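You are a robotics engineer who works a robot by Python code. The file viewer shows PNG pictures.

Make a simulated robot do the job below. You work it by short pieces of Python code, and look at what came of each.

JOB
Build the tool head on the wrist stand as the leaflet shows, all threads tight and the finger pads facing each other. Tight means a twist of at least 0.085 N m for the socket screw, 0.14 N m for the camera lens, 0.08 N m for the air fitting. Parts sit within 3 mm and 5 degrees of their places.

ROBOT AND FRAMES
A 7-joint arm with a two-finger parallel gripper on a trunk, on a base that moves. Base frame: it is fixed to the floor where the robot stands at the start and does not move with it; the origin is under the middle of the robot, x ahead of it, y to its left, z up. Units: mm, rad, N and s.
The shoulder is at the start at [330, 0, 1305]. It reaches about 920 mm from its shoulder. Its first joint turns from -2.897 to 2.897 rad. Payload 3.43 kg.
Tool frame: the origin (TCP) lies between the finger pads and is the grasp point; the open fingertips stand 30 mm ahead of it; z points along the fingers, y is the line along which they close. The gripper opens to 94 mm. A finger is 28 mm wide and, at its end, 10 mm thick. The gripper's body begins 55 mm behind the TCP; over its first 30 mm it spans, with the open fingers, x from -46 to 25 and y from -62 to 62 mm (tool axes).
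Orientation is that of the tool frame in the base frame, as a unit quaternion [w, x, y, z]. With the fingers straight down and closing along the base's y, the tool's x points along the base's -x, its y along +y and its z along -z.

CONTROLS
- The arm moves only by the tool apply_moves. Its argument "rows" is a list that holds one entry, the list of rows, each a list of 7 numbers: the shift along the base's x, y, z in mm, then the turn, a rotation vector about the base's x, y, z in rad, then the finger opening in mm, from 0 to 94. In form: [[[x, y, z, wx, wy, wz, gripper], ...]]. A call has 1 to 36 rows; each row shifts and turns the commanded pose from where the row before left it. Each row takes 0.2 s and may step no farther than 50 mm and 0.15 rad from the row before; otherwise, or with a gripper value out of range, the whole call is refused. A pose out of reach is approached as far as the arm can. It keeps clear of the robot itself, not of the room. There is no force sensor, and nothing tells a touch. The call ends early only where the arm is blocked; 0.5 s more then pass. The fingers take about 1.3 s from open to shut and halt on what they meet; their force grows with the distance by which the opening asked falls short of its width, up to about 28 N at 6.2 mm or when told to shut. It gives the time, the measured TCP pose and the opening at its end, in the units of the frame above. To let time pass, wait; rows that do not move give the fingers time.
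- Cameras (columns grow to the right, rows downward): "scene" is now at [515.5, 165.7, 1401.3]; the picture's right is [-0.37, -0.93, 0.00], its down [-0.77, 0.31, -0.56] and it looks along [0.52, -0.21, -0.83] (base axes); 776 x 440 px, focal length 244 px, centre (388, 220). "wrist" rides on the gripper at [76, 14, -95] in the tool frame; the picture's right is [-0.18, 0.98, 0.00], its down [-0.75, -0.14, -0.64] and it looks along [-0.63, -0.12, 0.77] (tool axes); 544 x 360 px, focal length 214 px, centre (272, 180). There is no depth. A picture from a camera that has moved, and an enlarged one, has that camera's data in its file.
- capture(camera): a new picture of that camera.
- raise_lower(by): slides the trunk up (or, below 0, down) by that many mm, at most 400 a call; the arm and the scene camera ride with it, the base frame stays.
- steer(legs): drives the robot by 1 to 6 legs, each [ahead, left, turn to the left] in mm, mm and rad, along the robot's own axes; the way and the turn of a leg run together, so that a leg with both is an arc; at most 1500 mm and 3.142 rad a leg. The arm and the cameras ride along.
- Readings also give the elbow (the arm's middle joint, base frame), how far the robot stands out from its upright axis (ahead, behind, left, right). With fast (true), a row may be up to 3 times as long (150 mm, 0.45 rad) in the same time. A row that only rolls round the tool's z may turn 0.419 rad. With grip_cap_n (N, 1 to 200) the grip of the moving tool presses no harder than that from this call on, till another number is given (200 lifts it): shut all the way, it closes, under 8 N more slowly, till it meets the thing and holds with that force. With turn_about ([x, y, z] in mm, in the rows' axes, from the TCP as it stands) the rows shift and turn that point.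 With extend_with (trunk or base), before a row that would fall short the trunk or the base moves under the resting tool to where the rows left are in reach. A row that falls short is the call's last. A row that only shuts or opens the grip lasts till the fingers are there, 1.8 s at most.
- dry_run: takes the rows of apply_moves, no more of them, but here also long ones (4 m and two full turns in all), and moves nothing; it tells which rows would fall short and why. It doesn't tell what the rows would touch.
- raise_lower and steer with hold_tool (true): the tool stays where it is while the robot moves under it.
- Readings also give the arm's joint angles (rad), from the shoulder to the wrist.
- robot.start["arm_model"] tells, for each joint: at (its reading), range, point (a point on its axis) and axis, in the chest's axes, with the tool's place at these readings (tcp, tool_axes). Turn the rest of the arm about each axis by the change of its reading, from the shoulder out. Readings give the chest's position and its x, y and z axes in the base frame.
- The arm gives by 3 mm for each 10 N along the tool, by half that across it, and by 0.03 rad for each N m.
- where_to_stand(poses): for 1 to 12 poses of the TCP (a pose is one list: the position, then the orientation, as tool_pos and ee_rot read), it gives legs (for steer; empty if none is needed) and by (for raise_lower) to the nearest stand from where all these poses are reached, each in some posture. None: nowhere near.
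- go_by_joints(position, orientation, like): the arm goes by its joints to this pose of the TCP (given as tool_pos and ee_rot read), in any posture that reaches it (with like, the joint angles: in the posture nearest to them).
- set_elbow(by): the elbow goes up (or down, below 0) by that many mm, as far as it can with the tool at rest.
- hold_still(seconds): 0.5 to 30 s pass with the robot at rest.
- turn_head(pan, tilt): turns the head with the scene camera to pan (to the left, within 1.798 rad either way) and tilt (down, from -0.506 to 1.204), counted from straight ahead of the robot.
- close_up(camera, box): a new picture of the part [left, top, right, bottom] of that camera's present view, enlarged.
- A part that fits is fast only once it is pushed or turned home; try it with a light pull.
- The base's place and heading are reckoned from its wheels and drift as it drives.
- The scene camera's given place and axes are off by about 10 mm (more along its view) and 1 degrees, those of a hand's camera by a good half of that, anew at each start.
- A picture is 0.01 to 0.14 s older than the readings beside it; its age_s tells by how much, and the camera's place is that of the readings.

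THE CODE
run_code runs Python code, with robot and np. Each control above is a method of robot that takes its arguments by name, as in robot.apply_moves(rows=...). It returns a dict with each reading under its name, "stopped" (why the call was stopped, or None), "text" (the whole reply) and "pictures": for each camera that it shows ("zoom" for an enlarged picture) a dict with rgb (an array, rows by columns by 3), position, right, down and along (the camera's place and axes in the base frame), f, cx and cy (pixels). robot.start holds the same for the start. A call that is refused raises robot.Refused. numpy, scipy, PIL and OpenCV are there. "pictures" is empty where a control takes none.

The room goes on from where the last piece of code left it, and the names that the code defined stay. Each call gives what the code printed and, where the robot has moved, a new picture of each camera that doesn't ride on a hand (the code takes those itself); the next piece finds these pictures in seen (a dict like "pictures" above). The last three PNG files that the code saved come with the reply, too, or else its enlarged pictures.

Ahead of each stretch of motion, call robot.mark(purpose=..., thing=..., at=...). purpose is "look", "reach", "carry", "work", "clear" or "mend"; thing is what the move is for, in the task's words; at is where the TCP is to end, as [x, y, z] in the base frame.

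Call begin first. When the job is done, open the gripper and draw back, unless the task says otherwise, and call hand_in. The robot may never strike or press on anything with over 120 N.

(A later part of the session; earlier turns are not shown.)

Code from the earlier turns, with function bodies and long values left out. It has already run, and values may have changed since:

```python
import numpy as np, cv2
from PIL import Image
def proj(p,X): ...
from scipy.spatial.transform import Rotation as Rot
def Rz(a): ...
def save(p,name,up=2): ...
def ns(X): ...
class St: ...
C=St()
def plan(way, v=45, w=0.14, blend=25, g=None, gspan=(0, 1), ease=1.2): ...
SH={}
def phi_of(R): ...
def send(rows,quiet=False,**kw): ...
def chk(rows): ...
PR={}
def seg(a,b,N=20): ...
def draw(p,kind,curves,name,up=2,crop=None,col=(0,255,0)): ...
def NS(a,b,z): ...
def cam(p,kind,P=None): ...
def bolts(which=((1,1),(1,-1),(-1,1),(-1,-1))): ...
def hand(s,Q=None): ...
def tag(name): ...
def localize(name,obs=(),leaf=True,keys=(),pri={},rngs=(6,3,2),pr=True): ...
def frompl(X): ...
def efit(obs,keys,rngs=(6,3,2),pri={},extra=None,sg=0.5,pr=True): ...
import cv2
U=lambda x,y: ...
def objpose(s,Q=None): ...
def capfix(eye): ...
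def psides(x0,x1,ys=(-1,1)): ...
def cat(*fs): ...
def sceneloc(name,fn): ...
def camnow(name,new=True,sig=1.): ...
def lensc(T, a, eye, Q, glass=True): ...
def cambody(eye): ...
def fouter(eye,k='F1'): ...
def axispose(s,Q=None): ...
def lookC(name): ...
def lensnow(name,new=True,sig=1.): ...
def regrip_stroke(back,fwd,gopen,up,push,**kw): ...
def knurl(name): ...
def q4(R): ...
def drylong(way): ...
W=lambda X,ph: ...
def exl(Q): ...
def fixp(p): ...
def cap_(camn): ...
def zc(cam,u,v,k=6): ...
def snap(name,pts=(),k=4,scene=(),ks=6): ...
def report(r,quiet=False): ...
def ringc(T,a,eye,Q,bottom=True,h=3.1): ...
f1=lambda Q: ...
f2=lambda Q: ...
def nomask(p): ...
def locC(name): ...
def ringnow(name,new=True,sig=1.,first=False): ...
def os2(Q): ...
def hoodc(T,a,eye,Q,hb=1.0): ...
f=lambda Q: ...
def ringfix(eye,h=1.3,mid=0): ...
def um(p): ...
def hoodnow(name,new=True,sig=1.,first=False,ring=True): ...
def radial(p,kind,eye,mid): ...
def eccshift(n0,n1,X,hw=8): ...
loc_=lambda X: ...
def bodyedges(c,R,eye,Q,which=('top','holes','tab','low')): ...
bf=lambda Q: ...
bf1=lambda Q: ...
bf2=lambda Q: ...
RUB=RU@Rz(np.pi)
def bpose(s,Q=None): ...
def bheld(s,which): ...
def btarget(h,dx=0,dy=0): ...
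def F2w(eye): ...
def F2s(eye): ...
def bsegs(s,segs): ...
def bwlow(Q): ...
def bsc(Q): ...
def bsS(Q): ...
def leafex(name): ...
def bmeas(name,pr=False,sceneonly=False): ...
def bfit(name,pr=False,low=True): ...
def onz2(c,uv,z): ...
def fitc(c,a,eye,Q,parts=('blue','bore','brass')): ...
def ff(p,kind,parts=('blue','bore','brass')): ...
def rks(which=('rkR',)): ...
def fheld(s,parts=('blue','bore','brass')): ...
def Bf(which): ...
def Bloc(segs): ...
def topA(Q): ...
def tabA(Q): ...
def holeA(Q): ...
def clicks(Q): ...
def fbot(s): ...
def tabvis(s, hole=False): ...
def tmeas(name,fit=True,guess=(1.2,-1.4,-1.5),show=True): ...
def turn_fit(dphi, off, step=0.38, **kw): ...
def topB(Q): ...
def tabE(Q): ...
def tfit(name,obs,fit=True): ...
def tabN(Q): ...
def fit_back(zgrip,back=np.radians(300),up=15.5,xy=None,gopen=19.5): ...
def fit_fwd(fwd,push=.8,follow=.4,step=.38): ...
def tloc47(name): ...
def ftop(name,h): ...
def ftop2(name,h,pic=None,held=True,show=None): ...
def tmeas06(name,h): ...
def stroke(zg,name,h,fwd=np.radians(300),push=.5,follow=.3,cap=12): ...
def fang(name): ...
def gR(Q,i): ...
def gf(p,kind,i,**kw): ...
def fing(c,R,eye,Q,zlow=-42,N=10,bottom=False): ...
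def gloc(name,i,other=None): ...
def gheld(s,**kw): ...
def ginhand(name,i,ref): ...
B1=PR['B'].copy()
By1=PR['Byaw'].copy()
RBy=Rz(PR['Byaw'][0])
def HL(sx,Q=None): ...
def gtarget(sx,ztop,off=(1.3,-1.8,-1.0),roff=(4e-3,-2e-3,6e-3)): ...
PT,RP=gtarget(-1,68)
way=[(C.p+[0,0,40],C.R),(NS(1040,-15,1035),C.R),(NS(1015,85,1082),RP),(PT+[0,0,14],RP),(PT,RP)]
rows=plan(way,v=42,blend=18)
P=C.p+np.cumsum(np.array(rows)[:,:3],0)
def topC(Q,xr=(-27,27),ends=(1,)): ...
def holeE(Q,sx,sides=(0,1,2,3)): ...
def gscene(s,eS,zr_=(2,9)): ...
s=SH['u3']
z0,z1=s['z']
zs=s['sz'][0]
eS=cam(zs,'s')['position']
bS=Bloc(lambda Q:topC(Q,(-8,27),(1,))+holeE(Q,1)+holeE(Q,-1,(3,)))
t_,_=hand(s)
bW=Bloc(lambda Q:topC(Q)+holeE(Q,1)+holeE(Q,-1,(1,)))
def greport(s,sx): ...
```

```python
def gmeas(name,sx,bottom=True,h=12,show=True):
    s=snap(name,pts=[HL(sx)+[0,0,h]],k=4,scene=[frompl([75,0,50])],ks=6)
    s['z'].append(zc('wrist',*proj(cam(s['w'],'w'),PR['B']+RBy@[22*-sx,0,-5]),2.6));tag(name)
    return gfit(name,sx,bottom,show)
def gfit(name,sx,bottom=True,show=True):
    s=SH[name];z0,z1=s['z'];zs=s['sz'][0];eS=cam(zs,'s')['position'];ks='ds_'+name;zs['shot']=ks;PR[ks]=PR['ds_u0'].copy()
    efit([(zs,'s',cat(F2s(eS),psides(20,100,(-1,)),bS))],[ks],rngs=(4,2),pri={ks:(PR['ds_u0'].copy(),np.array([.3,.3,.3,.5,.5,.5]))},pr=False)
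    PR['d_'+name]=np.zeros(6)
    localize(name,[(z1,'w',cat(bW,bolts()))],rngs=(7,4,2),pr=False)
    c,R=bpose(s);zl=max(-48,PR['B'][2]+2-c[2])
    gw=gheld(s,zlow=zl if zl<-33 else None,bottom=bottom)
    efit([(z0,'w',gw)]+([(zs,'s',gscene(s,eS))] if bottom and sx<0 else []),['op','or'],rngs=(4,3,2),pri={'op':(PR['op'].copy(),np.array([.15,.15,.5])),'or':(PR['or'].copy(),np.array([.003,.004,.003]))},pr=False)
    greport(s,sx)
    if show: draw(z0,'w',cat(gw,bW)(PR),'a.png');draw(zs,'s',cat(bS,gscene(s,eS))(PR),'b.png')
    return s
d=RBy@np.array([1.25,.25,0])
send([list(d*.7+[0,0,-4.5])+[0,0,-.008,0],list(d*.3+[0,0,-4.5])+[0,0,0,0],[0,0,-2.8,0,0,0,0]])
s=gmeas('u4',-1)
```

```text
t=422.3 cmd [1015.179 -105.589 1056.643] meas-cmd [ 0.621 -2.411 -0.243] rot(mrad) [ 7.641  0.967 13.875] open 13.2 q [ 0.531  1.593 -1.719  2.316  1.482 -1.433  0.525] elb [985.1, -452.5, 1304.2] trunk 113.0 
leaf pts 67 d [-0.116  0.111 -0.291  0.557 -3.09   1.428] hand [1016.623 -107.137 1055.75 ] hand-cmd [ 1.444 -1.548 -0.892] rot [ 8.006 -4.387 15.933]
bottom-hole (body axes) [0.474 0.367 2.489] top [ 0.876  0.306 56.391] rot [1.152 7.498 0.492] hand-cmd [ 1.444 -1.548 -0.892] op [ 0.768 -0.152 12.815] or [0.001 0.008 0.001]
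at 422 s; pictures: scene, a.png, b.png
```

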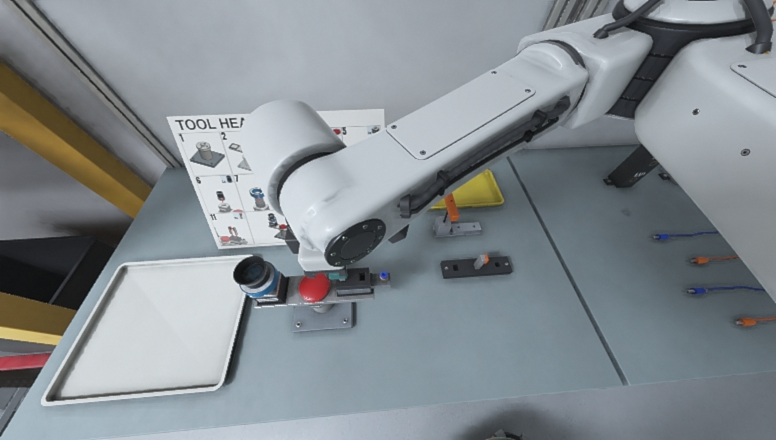

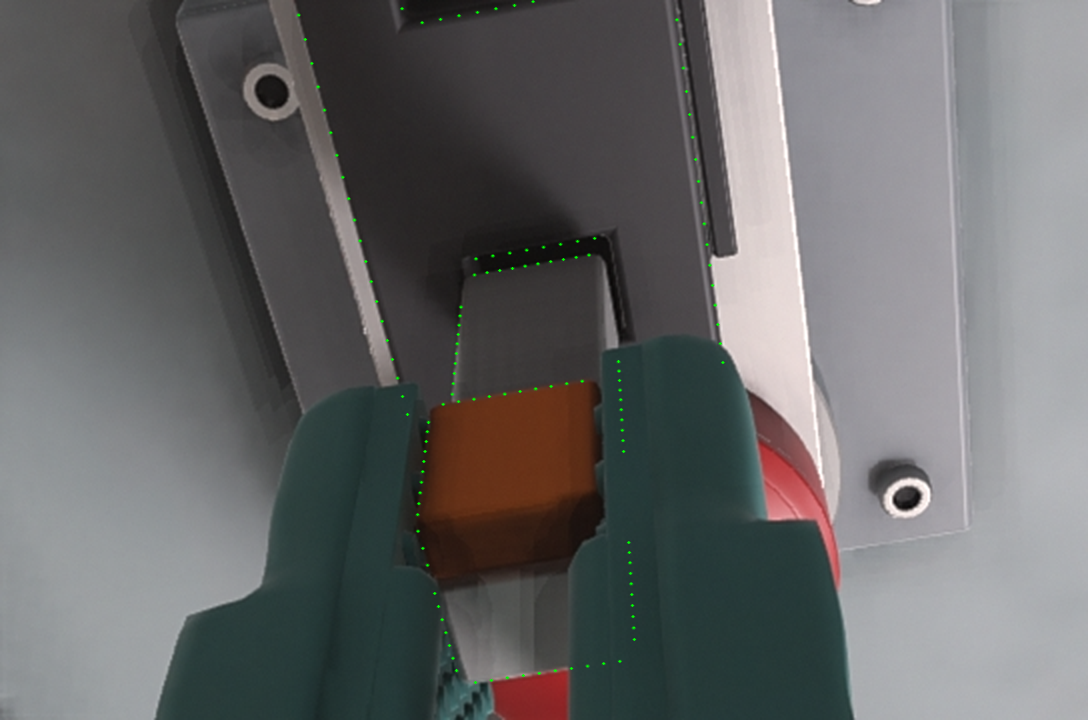

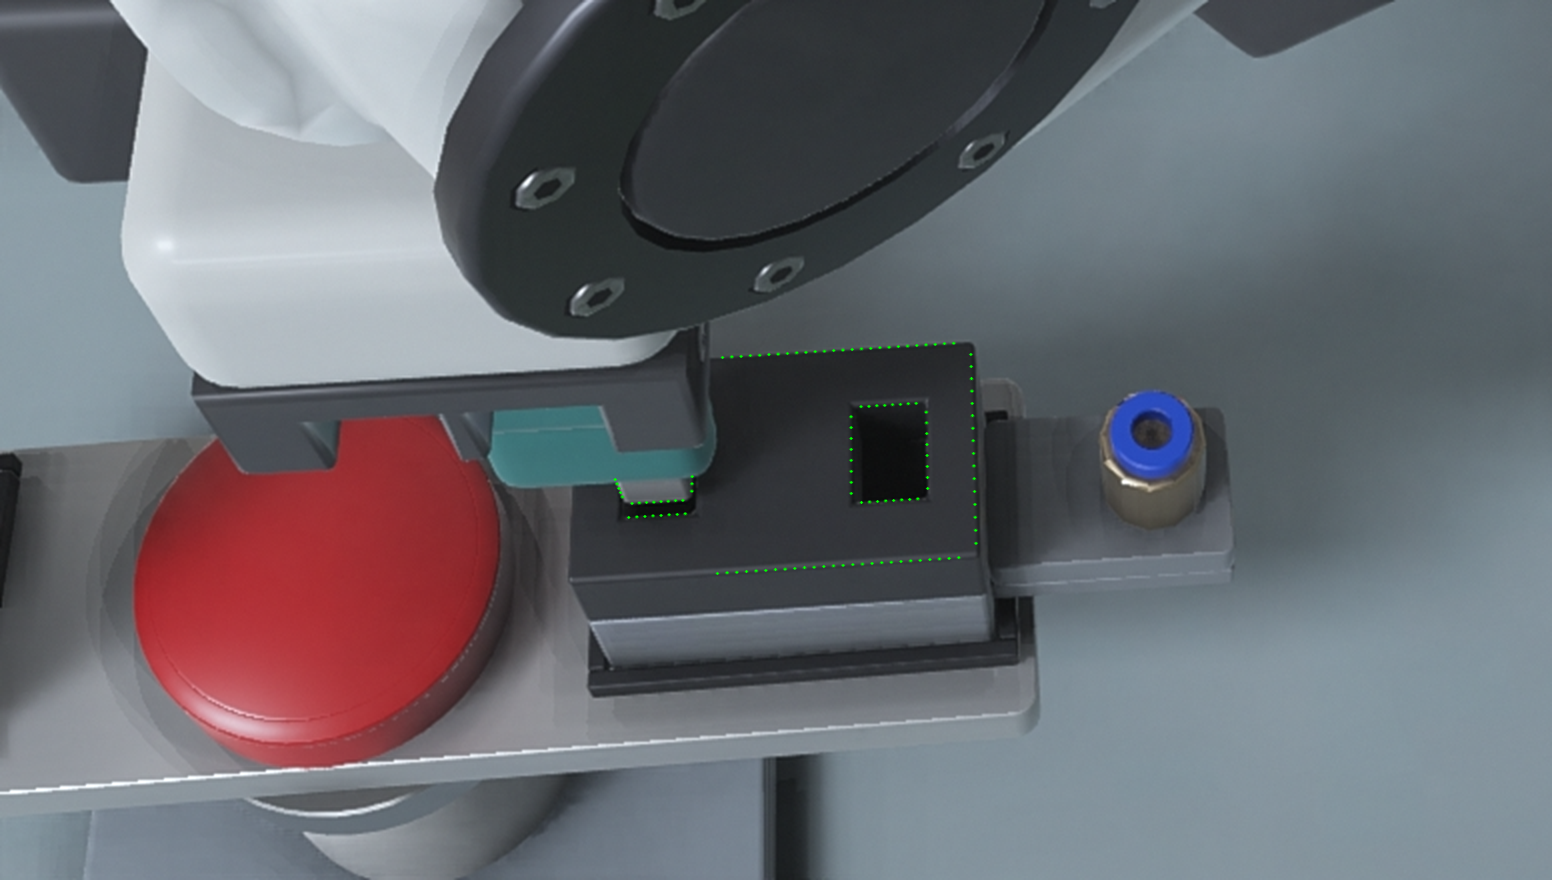

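```python
d=RBy@np.array([-.6,-.4,0])
send([list(d+[0,0,-1.0])+[0,0,0,0],[0,0,-2,0,0,0,0],[0,0,-3,0,0,0,0],[0,0,-3.5,0,0,0,0]])
s=gmeas('u5',-1,bottom=False)
```

```text
t=423.4 cmd [1014.979 -104.896 1047.143] meas-cmd [ 2.121 -0.404  3.057] rot(mrad) [ 7.641  0.967 13.875] open 13.2 q [ 0.531  1.58  -1.738  2.313  1.459 -1.428  0.527] elb [987.4, -453.3, 1297.4] trunk 113.0 
leaf pts 68 d [ 0.262 -0.928 -1.389 -0.525 -1.793  2.007] hand [1016.386 -107.043 1047.49 ] hand-cmd [ 1.406 -2.146  0.347] rot [ 7.352 -3.927 15.625]
bottom-hole (body axes) [ 0.808  0.052 -5.534] top [ 0.974 -0.032 48.366] rot [1.515 3.053 0.685] hand-cmd [ 1.406 -2.146  0.347] op [ 0.87  -0.071 12.578] or [0.002 0.012 0.001]
at 423 s; pictures: scene, a.png, b.png
```

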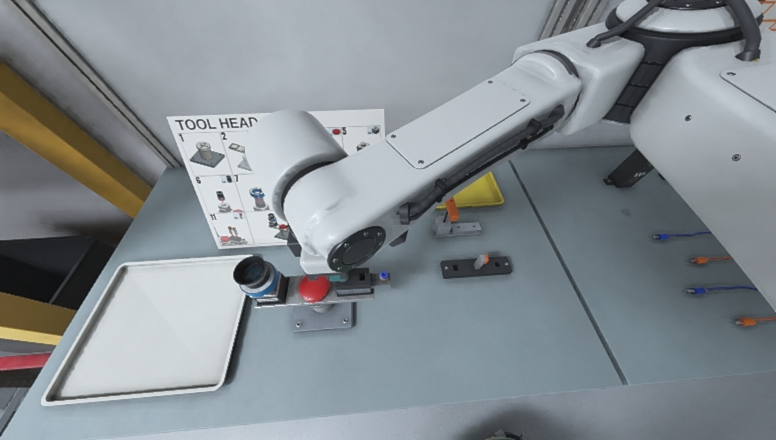

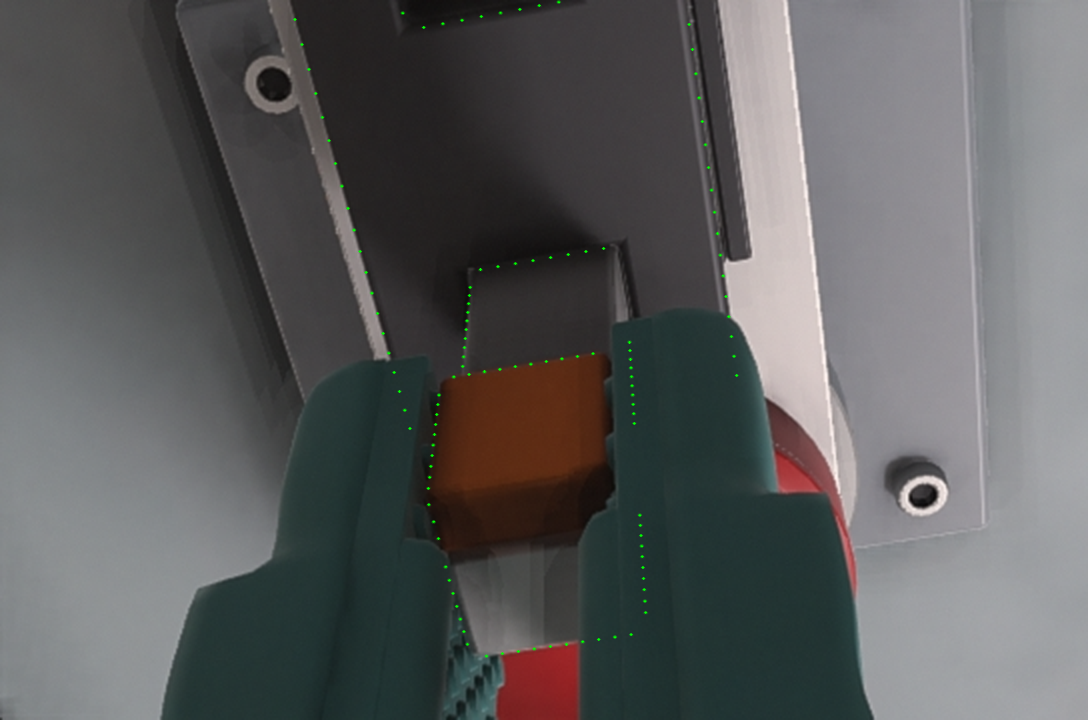

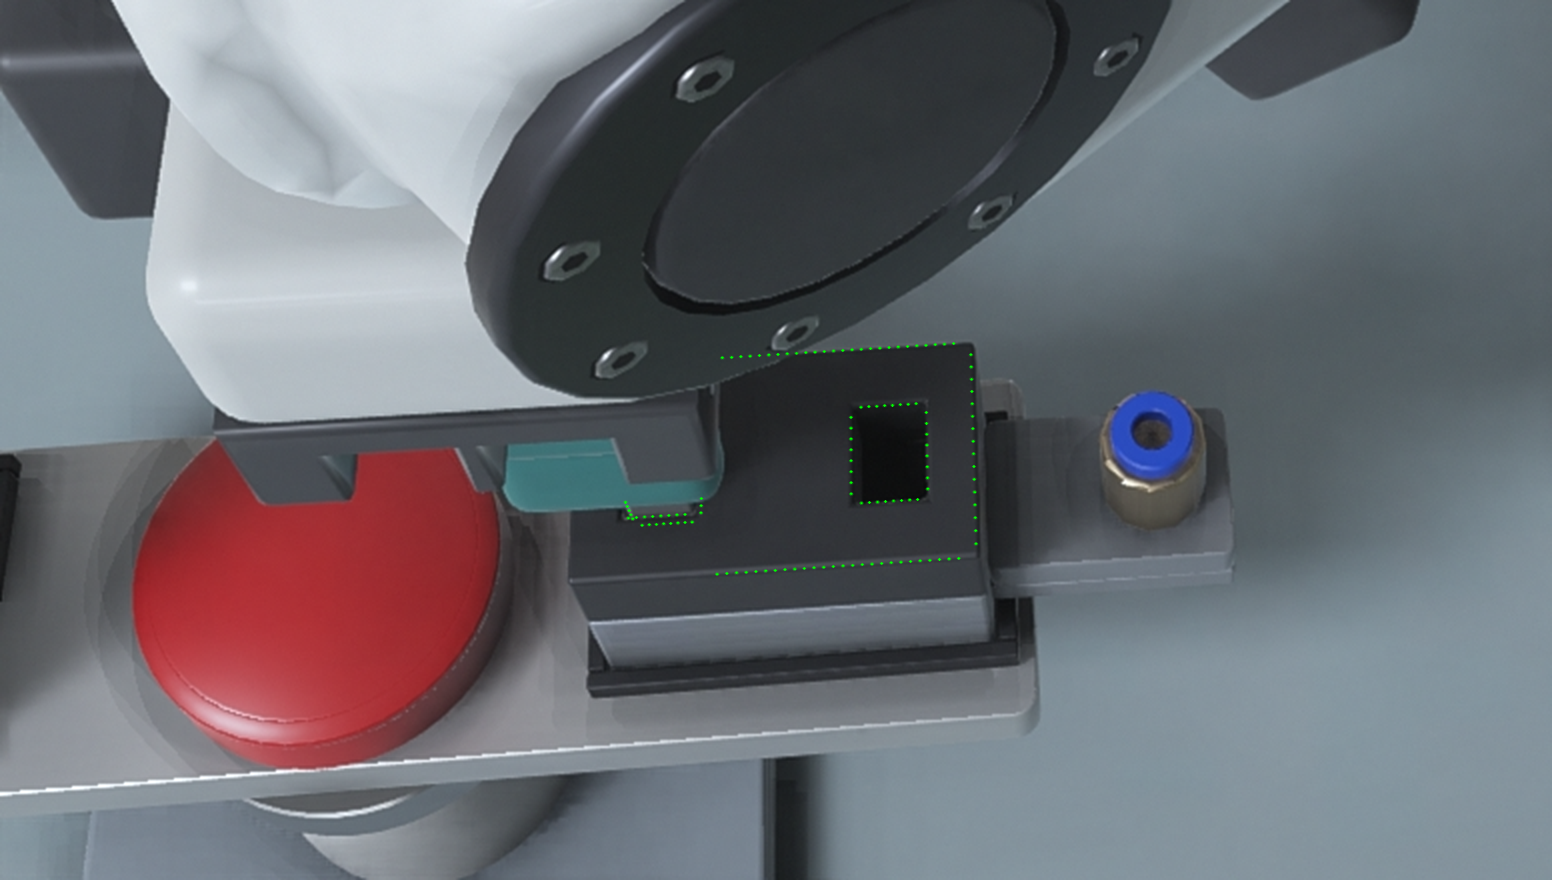

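```python
robot.mark(purpose='work',thing='finger',at=[float(v) for v in C.p+[0,0,-12]])
d=RBy@np.array([-.6,0,0])
send([list(d+[0,0,-2.0])+[0,0,0,0],[0,0,-3,0,0,0,0],[0,0,-3,0,0,0,0]])
s=gmeas('u6',-1,bottom=False)
```

```text
t=424.3 cmd [1015.161 -104.324 1039.143] meas-cmd [ 0.639 -2.176  1.457] rot(mrad) [ 7.641  0.967 13.875] open 13.2 q [ 0.529  1.567 -1.758  2.311  1.436 -1.422  0.527] elb [988.2, -449.9, 1292.2] trunk 113.0 
leaf pts 62 d [-0.025 -0.491 -0.8   -0.104 -1.144  3.197] hand [1015.976 -106.896 1039.48 ] hand-cmd [ 0.815 -2.572  0.337] rot [ 8.36  -5.053 16.001]
bottom-hole (body axes) [  0.955  -0.402 -13.328] top [ 1.044 -0.465 40.578] rot [1.164 1.604 0.948] hand-cmd [ 0.815 -2.572  0.337] op [ 0.968 -0.062 12.353] or [0.001 0.014 0.001]
at 424 s; pictures: scene, a.png, b.png
```

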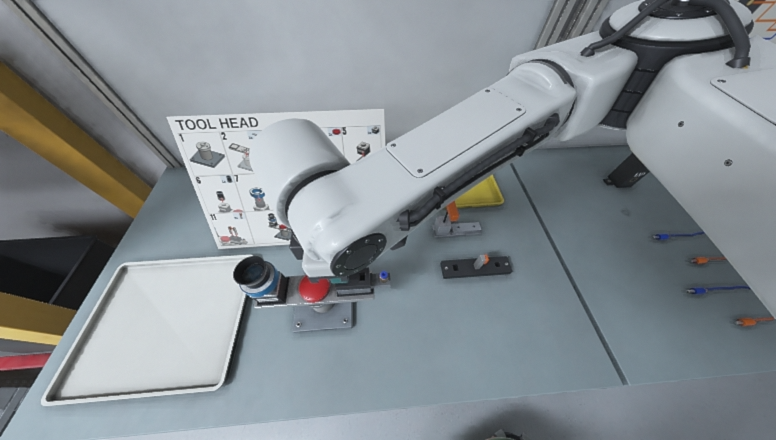

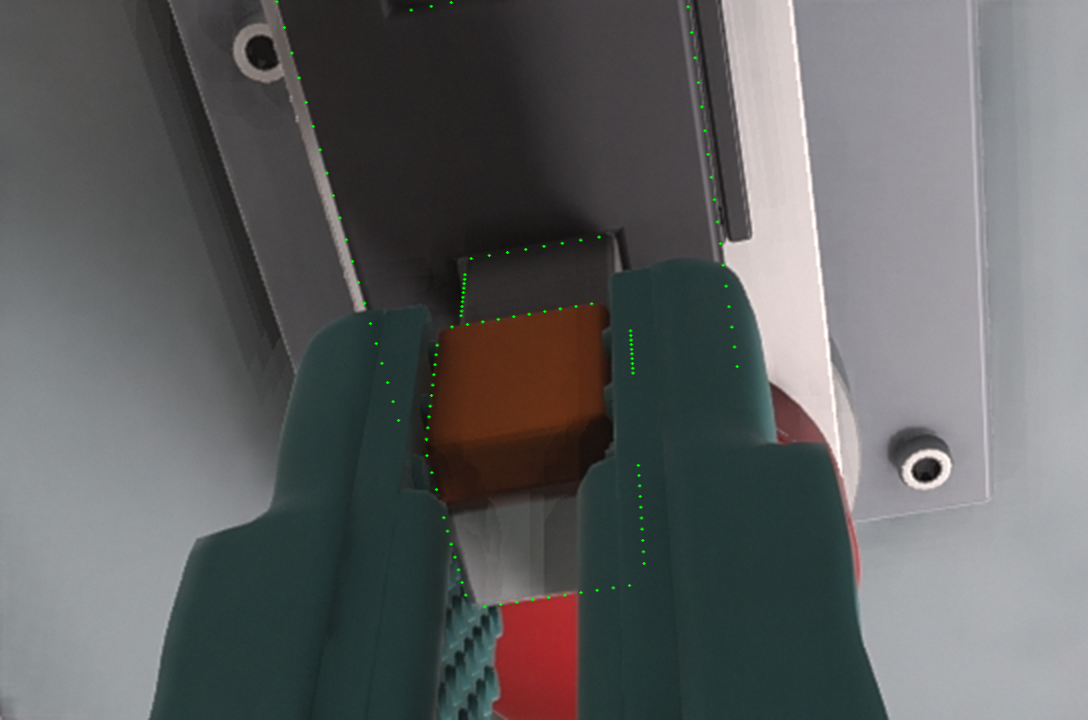

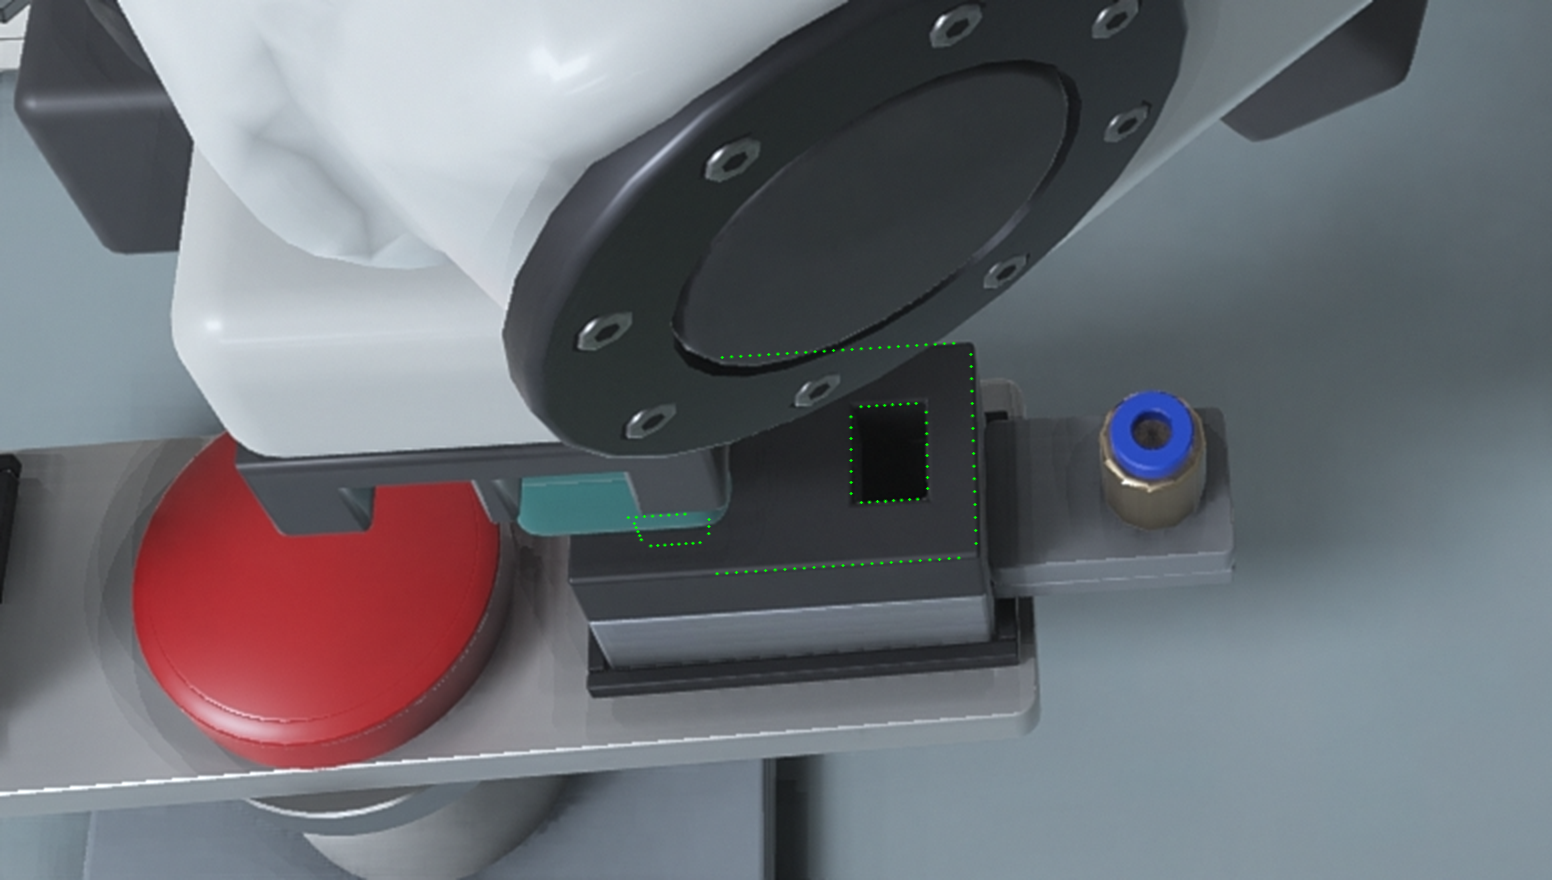

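```python
d=RBy@np.array([-.4,.2,0])
send([list(d+[0,0,-3.0])+[0,0,0,0],[0,0,-3,0,0,0,0]])
s=gmeas('u7',-1,bottom=False)
```

```text
t=424.9 cmd [1015.473 -104.004 1033.143] meas-cmd [ 0.527 -2.296  7.357] rot(mrad) [ 3.225  0.251 13.872] open 13.2 q [ 0.524  1.566 -1.758  2.304  1.442 -1.428  0.527] elb [987.8, -447.2, 1295.5] trunk 113.0 
leaf pts 60 d [ 1.278  0.205  0.121 -0.    -1.151  0.861] hand [1016.262 -106.487 1039.556] hand-cmd [ 0.789 -2.484  6.413] rot [ 2.397 -1.141 15.291]
bottom-hole (body axes) [  0.985  -0.368 -13.273] top [ 0.656 -0.365 40.628] rot [-0.028 -6.104  0.236] hand-cmd [ 0.789 -2.484  6.413] op [ 0.972 -0.037 12.385] or [0.001 0.015 0.001]
at 425 s; pictures: scene, a.png, b.png
```

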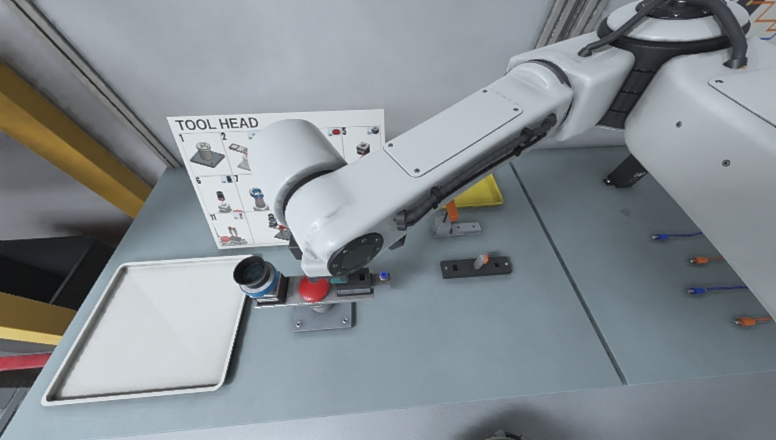

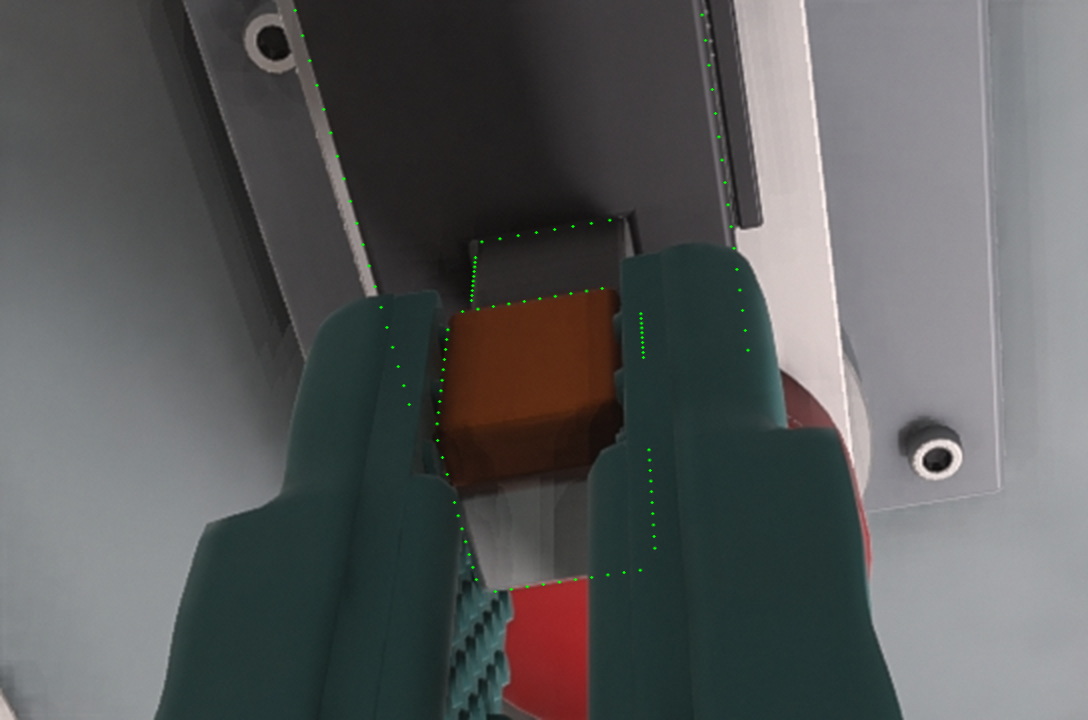

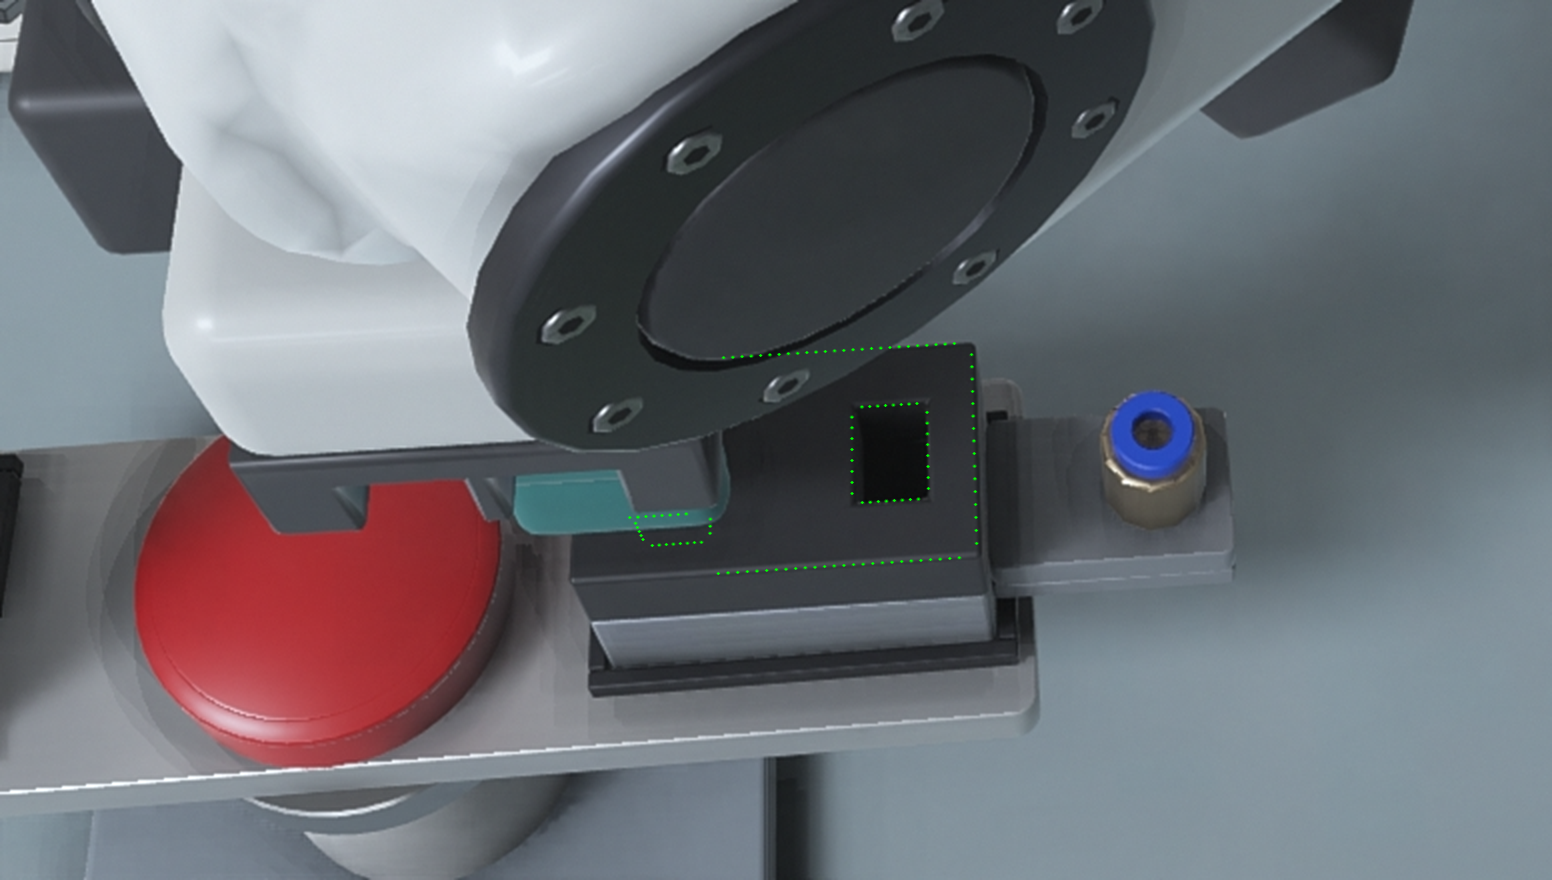

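```python
def holeview(name,pic,sx,out):
    p=pic;c=cam(p,'w');Bn=B1;Rb=Rz(By1[0]);x0,a,b=PR['bh']
    ctr=proj(c,Bn+Rb@[sx*x0,0,-4]);ctr=np.ravel(ctr);W_=75
    x_0=int(max(0,ctr[0]-W_));y_0=int(max(0,ctr[1]-W_));im=p['rgb'][y_0:y_0+2*W_,x_0:x_0+2*W_].astype(float)
    im=np.clip((im/60.)**.8*255,0,255).astype(np.uint8);im=np.array(Image.fromarray(im).resize((im.shape[1]*6,im.shape[0]*6),Image.BICUBIC))
    for dz,col in ((0,(0,255,0)),(-13.3,(255,0,0)),(-14.7,(0,120,255)),(-18,(255,255,0))):
        for kx in (-1,1):
            for ky in (-1,1):
                uv=np.ravel(proj(c,Bn+Rb@[sx*x0+kx*a,ky*b,dz]));cv2.circle(im,(int((uv[0]-x_0)*6),int((uv[1]-y_0)*6)),3,col,-1)
    Image.fromarray(im).save(out)
holeview('t9',SH['t9']['z'][0],1,'a.png');holeview('t4',SH['t4']['z'][1],1,'b.png');holeview('t6',SH['t6']['z'][1],-1,'c.png')
```

```text
at 425 s; pictures: a.png, b.png, c.png
```

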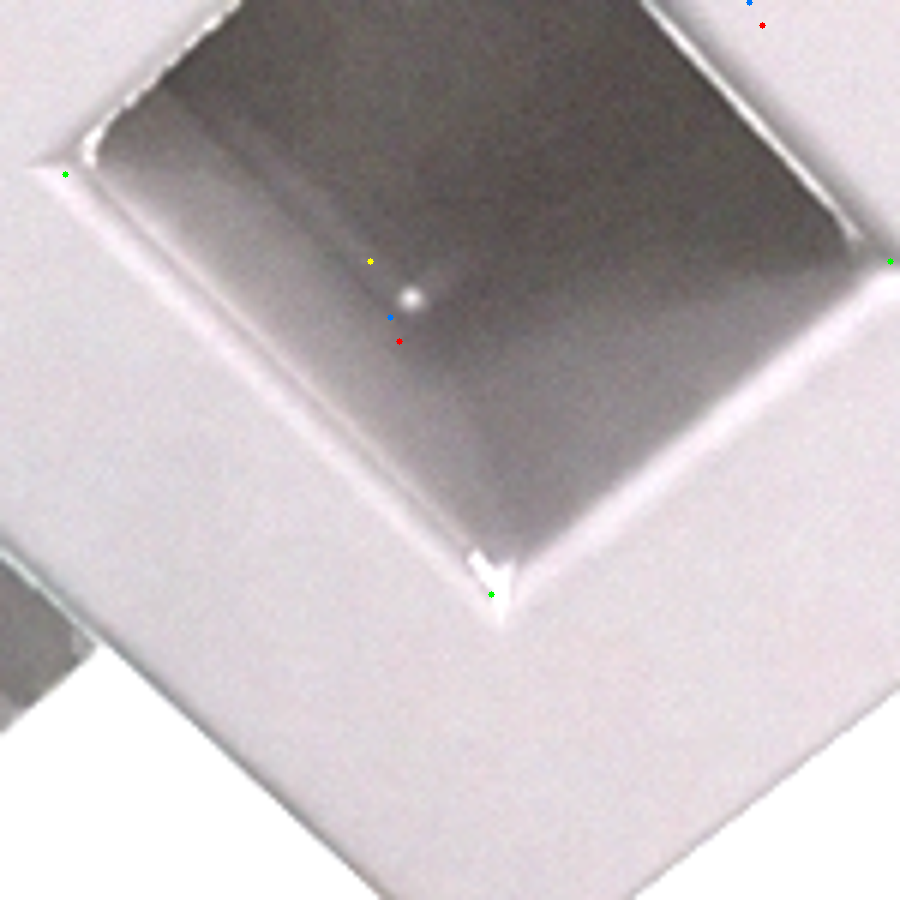

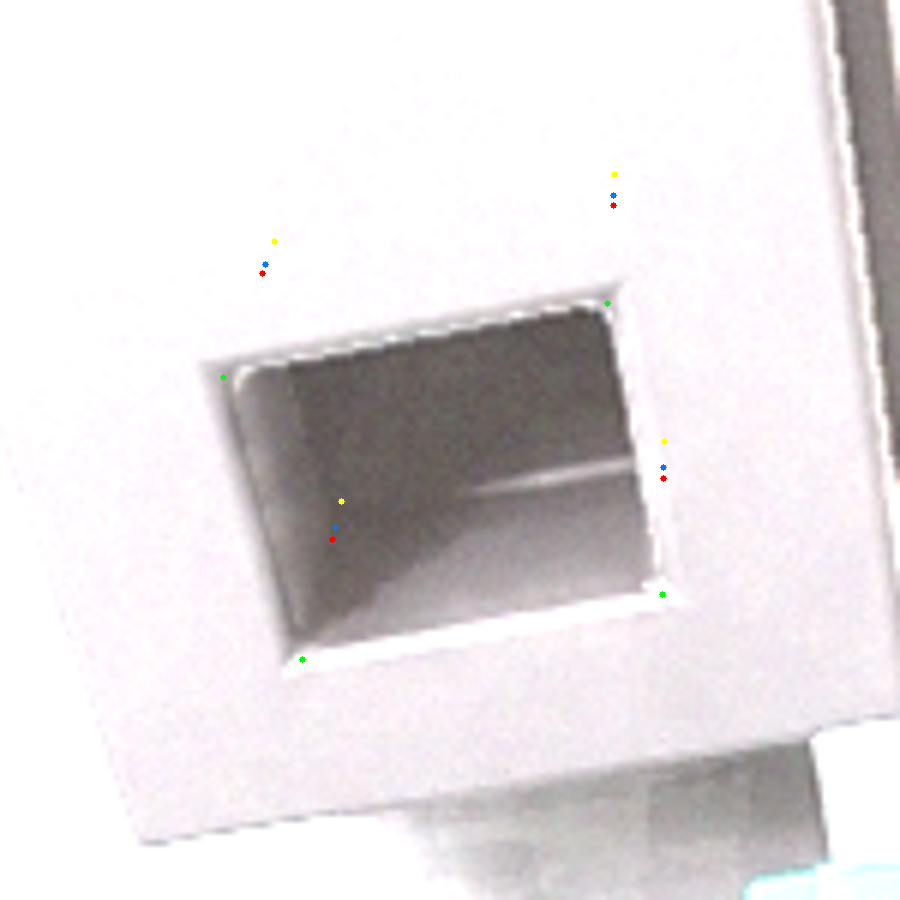

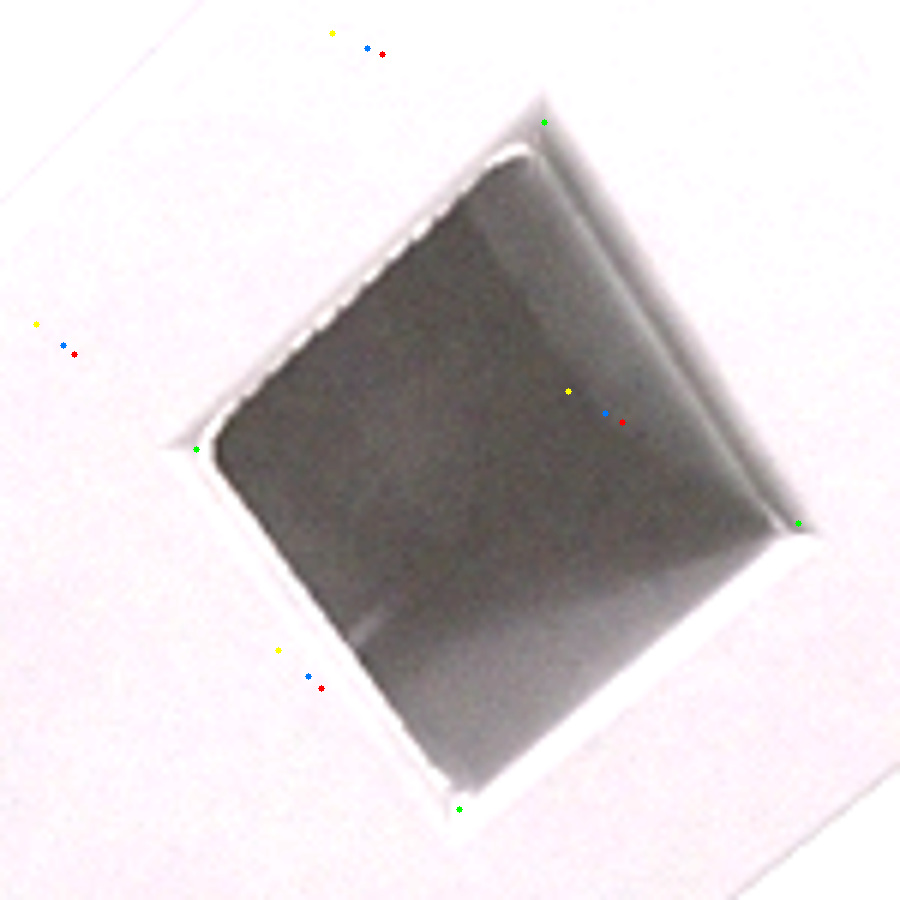

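```python
send([[0,0,-3.3,0,0,0,0],[0,0,0,0,0,0,0]])
PR['op']=np.array([0.76,-0.13,12.8]);PR['or']=np.array([.001,.009,.001])
s=gmeas('u8',-1,bottom=False)
```

```text
t=425.4 cmd [1015.473 -104.004 1029.843] meas-cmd [ 0.627 -2.196 10.557] rot(mrad) [ 2.771 -2.542 13.862] open 13.2 q [ 0.524  1.564 -1.758  2.304  1.436 -1.428  0.525] elb [986.0, -450.5, 1293.1] trunk 113.0 
leaf pts 62 d [-0.525 -0.618 -0.672 -0.696 -2.735  0.998] hand [1016.45  -106.486 1039.429] hand-cmd [ 0.977 -2.482  9.586] rot [ 3.487 -3.728 16.025]
bottom-hole (body axes) [  0.502  -0.116 -13.607] top [ 0.467 -0.142 40.297] rot [ 0.492 -0.665  1.275] hand-cmd [ 0.977 -2.482  9.586] op [ 0.866 -0.055 12.588] or [-0.     0.012  0.001]
at 425 s; pictures: scene, a.png, b.png
```

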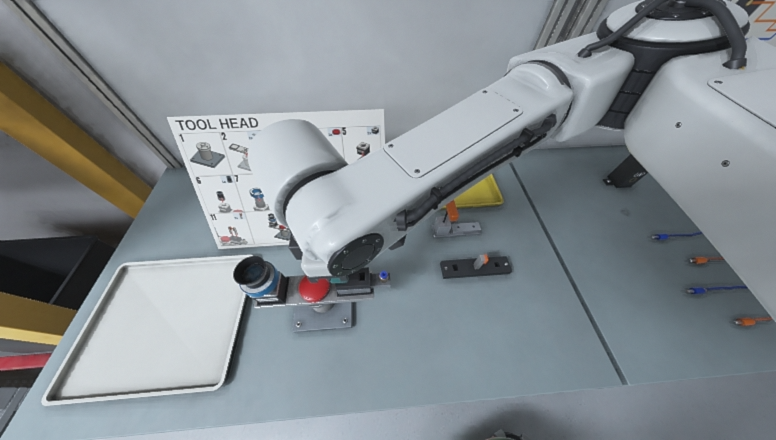

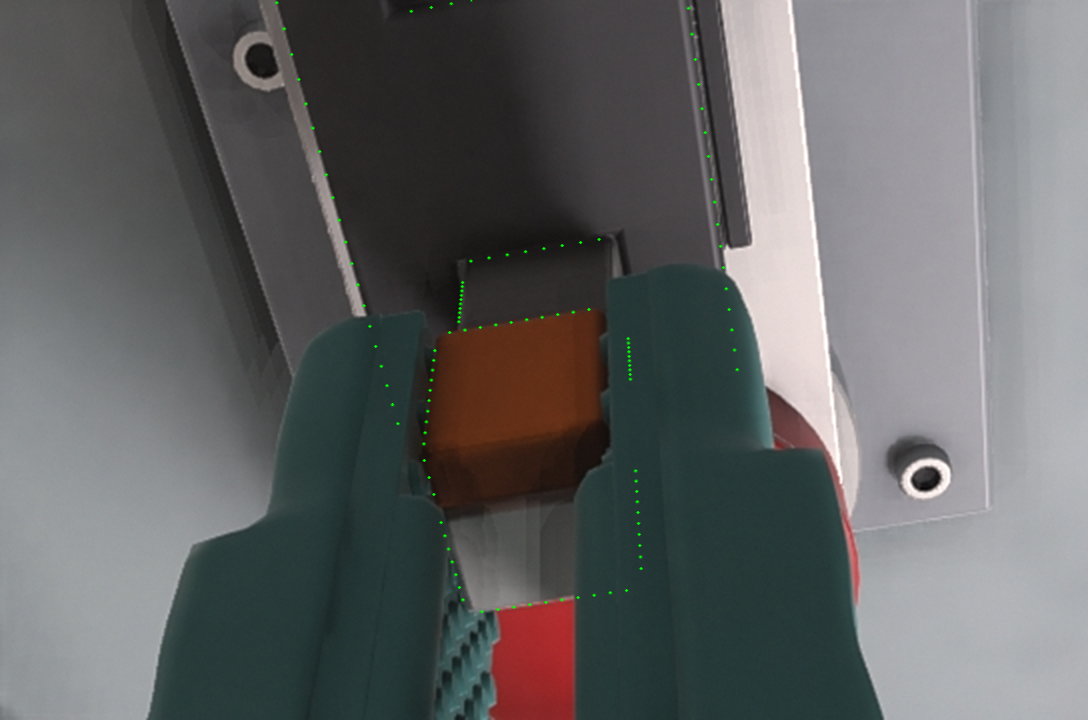

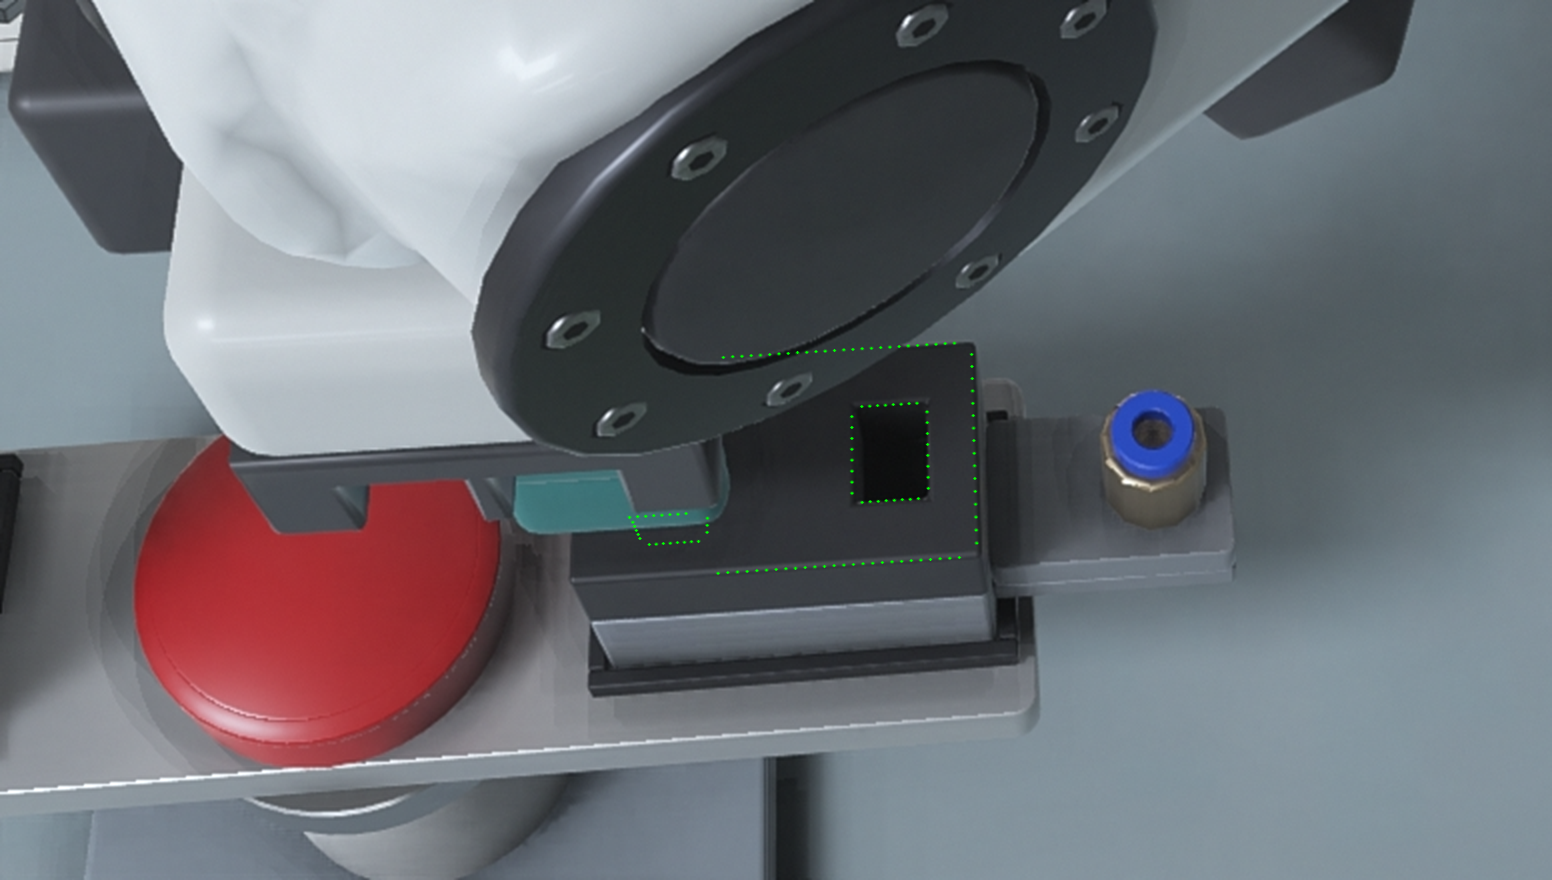

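```python
d=np.array([0,0,1042.6-C.p[2]])
send([list(d*.45)+[0,0,0,0],list(d*.35)+[0,0,0,0],list(d*.2)+[0,0,0,0],[0,0,0,0,0,0,0]])
PR['op']=np.array([0.76,-0.13,12.8]);PR['or']=np.array([.001,.009,.001])
s=gmeas('u9',-1,bottom=False);print(s['s']['position'],SH['u8']['s']['position'],SH['u4']['s']['position'])
```

```text
t=426.3 cmd [1015.473 -104.004 1042.6  ] meas-cmd [ 1.527 -2.396 -0.3  ] rot(mrad) [ 3.225  0.251 13.872] open 13.2 q [ 0.524  1.569 -1.749  2.304  1.449 -1.431  0.525] elb [986.7, -447.1, 1295.4] trunk 113.0 
leaf pts 62 d [-0.741 -0.393 -0.898 -0.053 -1.74   1.126] hand [1017.055 -106.093 1041.93 ] hand-cmd [ 1.582 -2.089 -0.67 ] rot [ 2.364 -1.204 15.283]
bottom-hole (body axes) [ -0.065   0.198 -11.244] top [-0.108  0.33  42.659] rot [-2.441 -0.849  0.09 ] hand-cmd [ 1.582 -2.089 -0.67 ] op [ 0.828 -0.096 12.729] or [-0.001  0.01   0.001]
[ 833.3 -128.8 1398.3] [ 832.5 -129.  1399.2] [ 833.4 -128.7 1398.5]
at 426 s; pictures: scene, a.png, b.png
```

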